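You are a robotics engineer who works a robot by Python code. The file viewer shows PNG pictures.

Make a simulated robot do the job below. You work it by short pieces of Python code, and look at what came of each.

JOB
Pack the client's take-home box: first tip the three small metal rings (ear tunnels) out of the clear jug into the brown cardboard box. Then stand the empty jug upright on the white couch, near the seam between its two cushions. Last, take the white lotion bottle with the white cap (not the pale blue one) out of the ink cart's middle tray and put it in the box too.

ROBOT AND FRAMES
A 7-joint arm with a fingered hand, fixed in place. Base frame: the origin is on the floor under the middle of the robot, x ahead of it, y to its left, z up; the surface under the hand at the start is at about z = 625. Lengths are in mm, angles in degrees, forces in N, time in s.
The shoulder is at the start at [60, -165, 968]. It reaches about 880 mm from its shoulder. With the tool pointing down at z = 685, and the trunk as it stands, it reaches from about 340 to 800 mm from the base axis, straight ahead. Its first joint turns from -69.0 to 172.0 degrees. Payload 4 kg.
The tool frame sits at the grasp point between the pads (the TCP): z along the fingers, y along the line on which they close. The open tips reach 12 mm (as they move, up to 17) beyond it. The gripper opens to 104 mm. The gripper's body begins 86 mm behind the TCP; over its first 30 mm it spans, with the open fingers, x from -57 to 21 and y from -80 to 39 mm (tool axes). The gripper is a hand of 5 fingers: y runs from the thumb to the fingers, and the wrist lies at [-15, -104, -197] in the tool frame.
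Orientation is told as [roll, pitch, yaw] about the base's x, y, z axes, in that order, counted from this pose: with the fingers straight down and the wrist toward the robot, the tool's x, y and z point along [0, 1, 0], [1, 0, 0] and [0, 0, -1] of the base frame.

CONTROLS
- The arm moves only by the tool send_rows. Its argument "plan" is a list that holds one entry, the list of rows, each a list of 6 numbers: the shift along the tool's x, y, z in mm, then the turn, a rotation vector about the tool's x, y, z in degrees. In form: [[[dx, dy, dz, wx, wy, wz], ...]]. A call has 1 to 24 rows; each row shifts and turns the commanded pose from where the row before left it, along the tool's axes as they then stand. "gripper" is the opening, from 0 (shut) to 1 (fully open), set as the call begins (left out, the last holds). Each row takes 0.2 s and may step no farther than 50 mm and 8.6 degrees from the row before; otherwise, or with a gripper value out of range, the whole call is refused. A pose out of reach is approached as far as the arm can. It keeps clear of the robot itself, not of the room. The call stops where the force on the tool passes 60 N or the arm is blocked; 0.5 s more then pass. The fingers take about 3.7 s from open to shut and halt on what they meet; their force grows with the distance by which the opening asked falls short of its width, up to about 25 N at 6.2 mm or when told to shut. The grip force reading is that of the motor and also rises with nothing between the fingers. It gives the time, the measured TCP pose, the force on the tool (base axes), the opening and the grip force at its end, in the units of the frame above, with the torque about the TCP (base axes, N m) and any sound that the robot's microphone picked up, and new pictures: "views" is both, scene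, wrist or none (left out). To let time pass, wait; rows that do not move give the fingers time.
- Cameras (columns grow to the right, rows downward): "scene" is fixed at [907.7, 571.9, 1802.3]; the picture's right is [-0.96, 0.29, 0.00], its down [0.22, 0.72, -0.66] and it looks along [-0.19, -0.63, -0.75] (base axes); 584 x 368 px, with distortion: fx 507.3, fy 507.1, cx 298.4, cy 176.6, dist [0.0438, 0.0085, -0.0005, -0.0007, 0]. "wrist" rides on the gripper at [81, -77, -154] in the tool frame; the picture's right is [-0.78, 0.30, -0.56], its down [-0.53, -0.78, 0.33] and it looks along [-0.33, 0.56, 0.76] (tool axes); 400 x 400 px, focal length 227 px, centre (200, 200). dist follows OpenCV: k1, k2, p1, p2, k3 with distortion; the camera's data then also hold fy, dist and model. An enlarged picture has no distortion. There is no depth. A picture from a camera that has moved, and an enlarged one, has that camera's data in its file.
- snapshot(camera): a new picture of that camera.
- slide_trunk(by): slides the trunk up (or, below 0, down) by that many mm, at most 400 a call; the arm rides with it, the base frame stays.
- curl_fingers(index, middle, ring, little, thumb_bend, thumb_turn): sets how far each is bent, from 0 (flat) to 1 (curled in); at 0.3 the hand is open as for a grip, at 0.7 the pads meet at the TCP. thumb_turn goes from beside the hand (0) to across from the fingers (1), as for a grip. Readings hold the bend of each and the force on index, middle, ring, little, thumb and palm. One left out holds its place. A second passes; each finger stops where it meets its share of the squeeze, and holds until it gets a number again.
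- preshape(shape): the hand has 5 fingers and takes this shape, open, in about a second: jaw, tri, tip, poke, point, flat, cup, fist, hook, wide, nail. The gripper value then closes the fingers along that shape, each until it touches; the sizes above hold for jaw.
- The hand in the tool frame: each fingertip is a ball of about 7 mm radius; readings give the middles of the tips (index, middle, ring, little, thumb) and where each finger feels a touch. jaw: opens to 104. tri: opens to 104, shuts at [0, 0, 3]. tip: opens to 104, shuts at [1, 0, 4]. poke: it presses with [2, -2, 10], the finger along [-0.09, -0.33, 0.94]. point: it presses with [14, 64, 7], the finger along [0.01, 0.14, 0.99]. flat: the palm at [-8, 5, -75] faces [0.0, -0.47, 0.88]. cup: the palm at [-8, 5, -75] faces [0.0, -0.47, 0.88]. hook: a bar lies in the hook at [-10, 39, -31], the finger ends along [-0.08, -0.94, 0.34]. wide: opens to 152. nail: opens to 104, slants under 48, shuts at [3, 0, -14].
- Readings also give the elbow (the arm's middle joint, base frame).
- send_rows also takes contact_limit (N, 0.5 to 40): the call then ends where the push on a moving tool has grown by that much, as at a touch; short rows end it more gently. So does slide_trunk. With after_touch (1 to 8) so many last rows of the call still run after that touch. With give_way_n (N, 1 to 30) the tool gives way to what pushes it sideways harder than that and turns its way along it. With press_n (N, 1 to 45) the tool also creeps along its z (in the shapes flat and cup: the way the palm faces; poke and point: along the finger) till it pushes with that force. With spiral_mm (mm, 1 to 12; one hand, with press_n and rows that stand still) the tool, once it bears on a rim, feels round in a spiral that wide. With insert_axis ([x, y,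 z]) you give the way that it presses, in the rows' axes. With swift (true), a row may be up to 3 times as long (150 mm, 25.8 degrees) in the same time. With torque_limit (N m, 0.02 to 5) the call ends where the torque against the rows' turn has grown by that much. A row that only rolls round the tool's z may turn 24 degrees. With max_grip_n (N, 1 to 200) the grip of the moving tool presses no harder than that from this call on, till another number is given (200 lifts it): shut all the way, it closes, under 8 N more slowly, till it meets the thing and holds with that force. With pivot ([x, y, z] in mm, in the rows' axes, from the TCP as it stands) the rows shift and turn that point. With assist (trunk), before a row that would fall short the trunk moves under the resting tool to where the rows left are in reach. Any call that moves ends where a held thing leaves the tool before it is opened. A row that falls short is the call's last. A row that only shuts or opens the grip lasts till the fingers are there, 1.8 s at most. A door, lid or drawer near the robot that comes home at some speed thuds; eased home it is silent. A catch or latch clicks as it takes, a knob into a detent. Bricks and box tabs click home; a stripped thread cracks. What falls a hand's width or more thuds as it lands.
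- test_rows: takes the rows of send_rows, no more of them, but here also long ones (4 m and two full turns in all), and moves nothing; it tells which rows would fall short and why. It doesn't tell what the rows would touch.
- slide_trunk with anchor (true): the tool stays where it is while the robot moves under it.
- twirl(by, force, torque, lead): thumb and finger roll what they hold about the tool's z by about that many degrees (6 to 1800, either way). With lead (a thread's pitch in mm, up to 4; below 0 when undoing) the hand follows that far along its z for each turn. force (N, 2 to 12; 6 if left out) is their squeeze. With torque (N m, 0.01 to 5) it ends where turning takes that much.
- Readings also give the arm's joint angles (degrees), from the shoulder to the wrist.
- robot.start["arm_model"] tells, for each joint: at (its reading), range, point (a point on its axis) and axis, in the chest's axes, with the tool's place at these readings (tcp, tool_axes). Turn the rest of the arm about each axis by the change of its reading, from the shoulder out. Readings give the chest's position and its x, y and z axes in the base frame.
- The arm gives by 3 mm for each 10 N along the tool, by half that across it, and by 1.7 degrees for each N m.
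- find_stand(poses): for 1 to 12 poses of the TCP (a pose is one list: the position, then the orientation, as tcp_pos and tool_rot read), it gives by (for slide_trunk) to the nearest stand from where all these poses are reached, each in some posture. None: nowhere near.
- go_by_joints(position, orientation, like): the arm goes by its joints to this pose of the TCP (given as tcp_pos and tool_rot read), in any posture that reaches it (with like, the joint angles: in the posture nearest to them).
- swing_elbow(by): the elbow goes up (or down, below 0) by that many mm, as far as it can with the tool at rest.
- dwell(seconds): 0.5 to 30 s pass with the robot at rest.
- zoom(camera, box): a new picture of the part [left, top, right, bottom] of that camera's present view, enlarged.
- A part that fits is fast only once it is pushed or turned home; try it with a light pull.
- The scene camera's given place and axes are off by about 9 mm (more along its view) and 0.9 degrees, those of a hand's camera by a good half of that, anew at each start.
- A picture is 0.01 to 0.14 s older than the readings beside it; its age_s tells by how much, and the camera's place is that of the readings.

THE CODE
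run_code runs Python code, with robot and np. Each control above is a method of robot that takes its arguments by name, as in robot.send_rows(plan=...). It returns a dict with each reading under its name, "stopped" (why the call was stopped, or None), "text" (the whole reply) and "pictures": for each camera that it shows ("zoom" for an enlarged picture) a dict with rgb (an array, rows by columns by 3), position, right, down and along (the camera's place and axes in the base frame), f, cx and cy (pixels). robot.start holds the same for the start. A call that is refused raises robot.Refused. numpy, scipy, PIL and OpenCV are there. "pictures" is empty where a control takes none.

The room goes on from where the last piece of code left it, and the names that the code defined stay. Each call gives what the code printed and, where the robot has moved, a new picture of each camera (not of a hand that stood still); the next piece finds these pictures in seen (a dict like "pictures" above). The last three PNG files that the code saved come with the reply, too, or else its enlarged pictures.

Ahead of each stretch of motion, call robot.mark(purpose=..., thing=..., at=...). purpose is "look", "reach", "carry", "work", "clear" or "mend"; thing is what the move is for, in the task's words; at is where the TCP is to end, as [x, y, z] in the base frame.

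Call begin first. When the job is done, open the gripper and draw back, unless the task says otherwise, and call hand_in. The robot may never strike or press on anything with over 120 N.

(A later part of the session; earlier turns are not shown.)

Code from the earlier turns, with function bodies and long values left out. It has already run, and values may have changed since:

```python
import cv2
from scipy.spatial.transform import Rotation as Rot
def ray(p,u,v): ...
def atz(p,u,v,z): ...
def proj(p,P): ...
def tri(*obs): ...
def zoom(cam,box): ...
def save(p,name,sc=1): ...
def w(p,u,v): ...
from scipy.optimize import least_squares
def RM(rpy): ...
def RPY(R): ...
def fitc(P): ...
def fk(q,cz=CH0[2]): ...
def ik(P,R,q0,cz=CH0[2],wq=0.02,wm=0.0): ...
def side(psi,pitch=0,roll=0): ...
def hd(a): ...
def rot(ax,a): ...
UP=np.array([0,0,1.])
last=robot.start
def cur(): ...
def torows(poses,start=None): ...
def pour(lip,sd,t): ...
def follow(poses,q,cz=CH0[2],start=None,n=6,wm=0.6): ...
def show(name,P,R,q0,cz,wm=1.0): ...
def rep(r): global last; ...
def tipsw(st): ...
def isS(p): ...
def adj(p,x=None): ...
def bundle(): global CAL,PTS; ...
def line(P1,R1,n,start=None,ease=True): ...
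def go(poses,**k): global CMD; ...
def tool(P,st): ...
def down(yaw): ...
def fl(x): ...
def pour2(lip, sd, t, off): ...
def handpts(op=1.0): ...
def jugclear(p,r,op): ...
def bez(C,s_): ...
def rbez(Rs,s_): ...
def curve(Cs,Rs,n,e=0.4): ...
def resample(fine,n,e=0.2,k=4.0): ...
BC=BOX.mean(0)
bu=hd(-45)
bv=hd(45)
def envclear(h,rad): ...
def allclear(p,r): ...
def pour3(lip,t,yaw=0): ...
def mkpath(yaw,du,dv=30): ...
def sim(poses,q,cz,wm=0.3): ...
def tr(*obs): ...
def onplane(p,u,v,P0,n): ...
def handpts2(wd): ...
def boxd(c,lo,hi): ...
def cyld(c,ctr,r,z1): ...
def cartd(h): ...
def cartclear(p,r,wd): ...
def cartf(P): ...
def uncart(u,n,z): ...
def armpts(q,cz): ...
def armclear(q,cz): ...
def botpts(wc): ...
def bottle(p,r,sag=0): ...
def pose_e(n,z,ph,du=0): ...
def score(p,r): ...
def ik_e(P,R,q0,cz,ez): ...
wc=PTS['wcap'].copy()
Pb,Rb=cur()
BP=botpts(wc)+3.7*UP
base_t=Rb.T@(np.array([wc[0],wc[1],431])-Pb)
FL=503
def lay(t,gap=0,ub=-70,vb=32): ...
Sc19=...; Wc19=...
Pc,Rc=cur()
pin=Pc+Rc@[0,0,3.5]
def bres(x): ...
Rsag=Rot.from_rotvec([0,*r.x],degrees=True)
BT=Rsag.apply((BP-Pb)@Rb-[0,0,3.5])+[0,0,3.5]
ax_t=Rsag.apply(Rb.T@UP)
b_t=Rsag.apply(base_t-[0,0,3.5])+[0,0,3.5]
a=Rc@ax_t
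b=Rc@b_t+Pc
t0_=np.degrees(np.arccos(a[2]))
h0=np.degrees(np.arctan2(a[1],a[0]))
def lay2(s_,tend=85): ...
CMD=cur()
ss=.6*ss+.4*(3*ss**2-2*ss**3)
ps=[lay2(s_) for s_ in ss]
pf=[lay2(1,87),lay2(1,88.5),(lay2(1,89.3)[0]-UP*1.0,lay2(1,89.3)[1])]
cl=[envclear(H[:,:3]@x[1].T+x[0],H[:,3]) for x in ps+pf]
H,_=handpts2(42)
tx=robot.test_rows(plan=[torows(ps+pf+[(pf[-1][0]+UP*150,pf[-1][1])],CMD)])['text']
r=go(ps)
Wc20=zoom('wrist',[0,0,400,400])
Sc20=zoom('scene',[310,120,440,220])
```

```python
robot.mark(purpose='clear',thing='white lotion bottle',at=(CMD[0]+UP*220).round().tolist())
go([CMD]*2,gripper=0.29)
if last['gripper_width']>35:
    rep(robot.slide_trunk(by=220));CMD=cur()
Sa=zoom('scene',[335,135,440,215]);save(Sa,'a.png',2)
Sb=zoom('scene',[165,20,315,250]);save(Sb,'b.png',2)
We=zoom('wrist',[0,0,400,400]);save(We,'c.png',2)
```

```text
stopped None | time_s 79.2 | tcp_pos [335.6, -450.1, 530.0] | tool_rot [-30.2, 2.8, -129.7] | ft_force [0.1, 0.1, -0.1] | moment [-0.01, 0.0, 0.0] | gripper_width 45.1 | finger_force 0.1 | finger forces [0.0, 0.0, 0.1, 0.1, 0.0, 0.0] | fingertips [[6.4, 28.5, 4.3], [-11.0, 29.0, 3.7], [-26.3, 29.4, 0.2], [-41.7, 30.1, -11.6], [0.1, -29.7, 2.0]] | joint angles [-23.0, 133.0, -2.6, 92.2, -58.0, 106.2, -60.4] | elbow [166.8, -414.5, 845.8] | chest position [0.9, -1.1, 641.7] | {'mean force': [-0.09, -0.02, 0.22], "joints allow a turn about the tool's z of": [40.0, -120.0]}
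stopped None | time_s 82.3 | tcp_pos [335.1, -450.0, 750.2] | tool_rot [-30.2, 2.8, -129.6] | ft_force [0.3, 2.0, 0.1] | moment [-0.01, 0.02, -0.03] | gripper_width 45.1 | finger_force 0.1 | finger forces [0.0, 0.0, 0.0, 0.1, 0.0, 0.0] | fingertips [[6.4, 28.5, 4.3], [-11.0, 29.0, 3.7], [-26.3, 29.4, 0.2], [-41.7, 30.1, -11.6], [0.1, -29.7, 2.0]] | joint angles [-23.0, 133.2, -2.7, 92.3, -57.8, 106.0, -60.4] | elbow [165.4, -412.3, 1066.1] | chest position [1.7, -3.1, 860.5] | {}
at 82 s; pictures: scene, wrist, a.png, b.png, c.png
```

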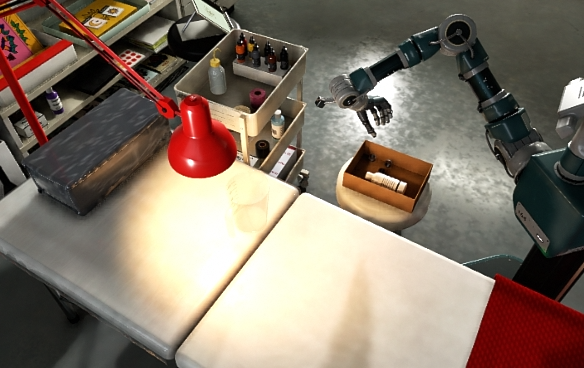

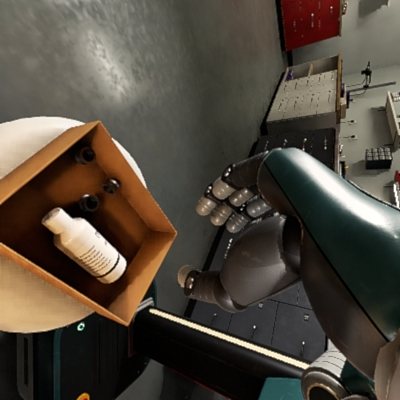

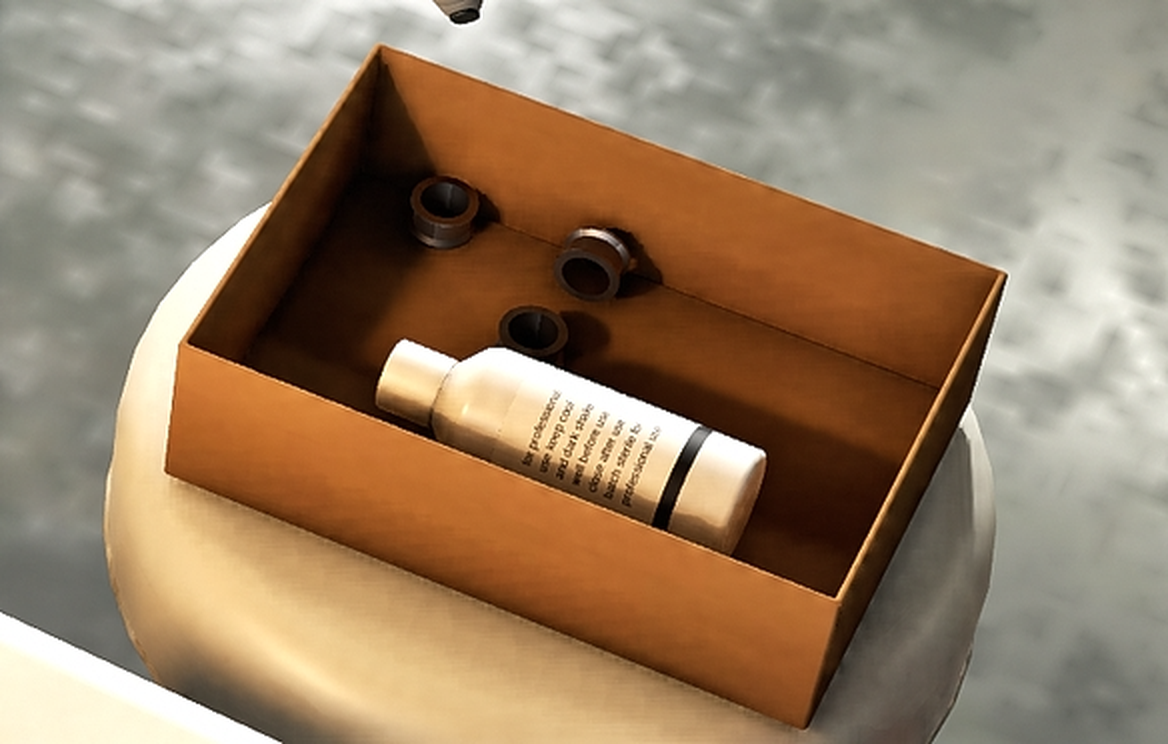

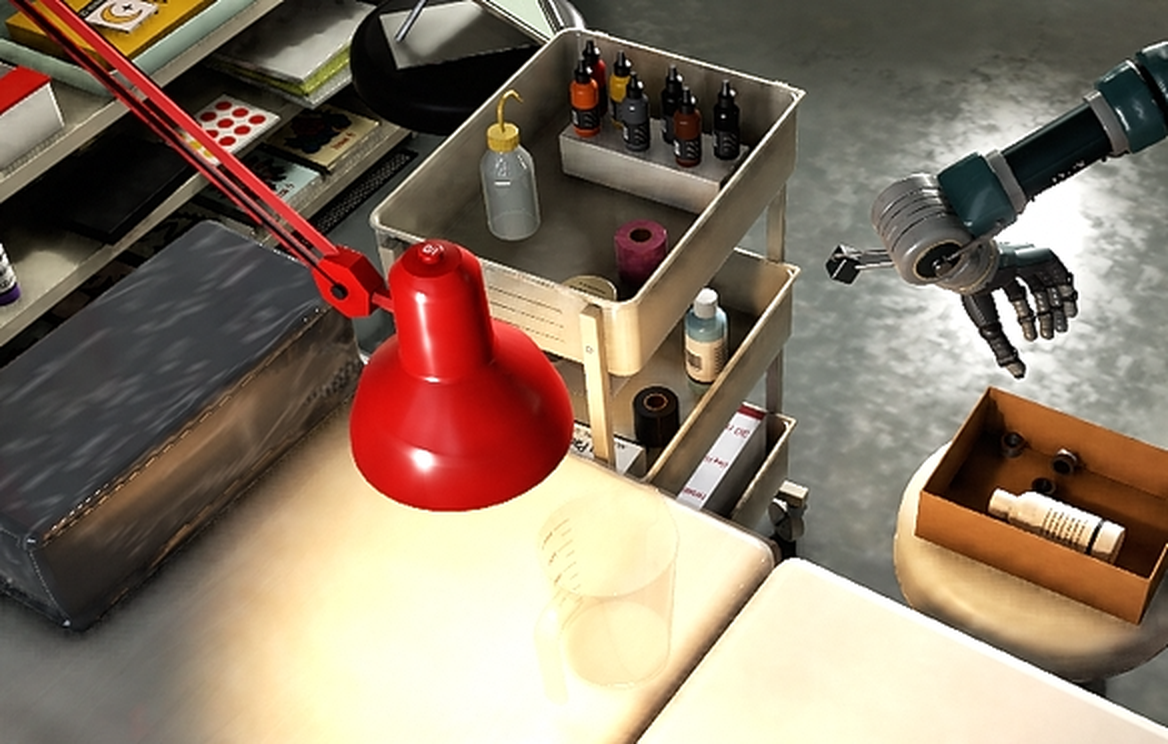

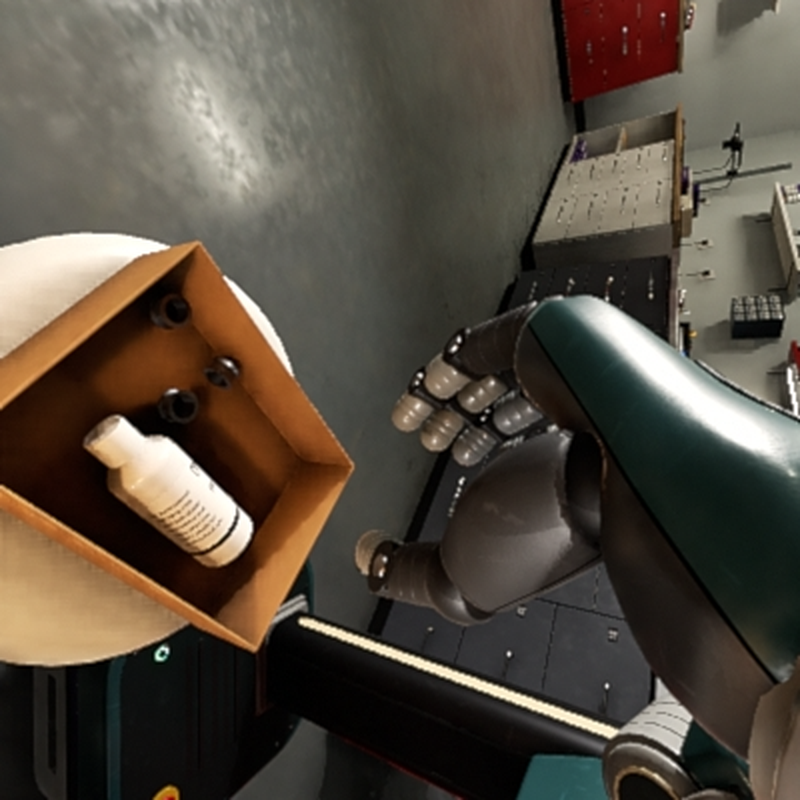

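Request:
hand_in()

```text
Handed in.
```

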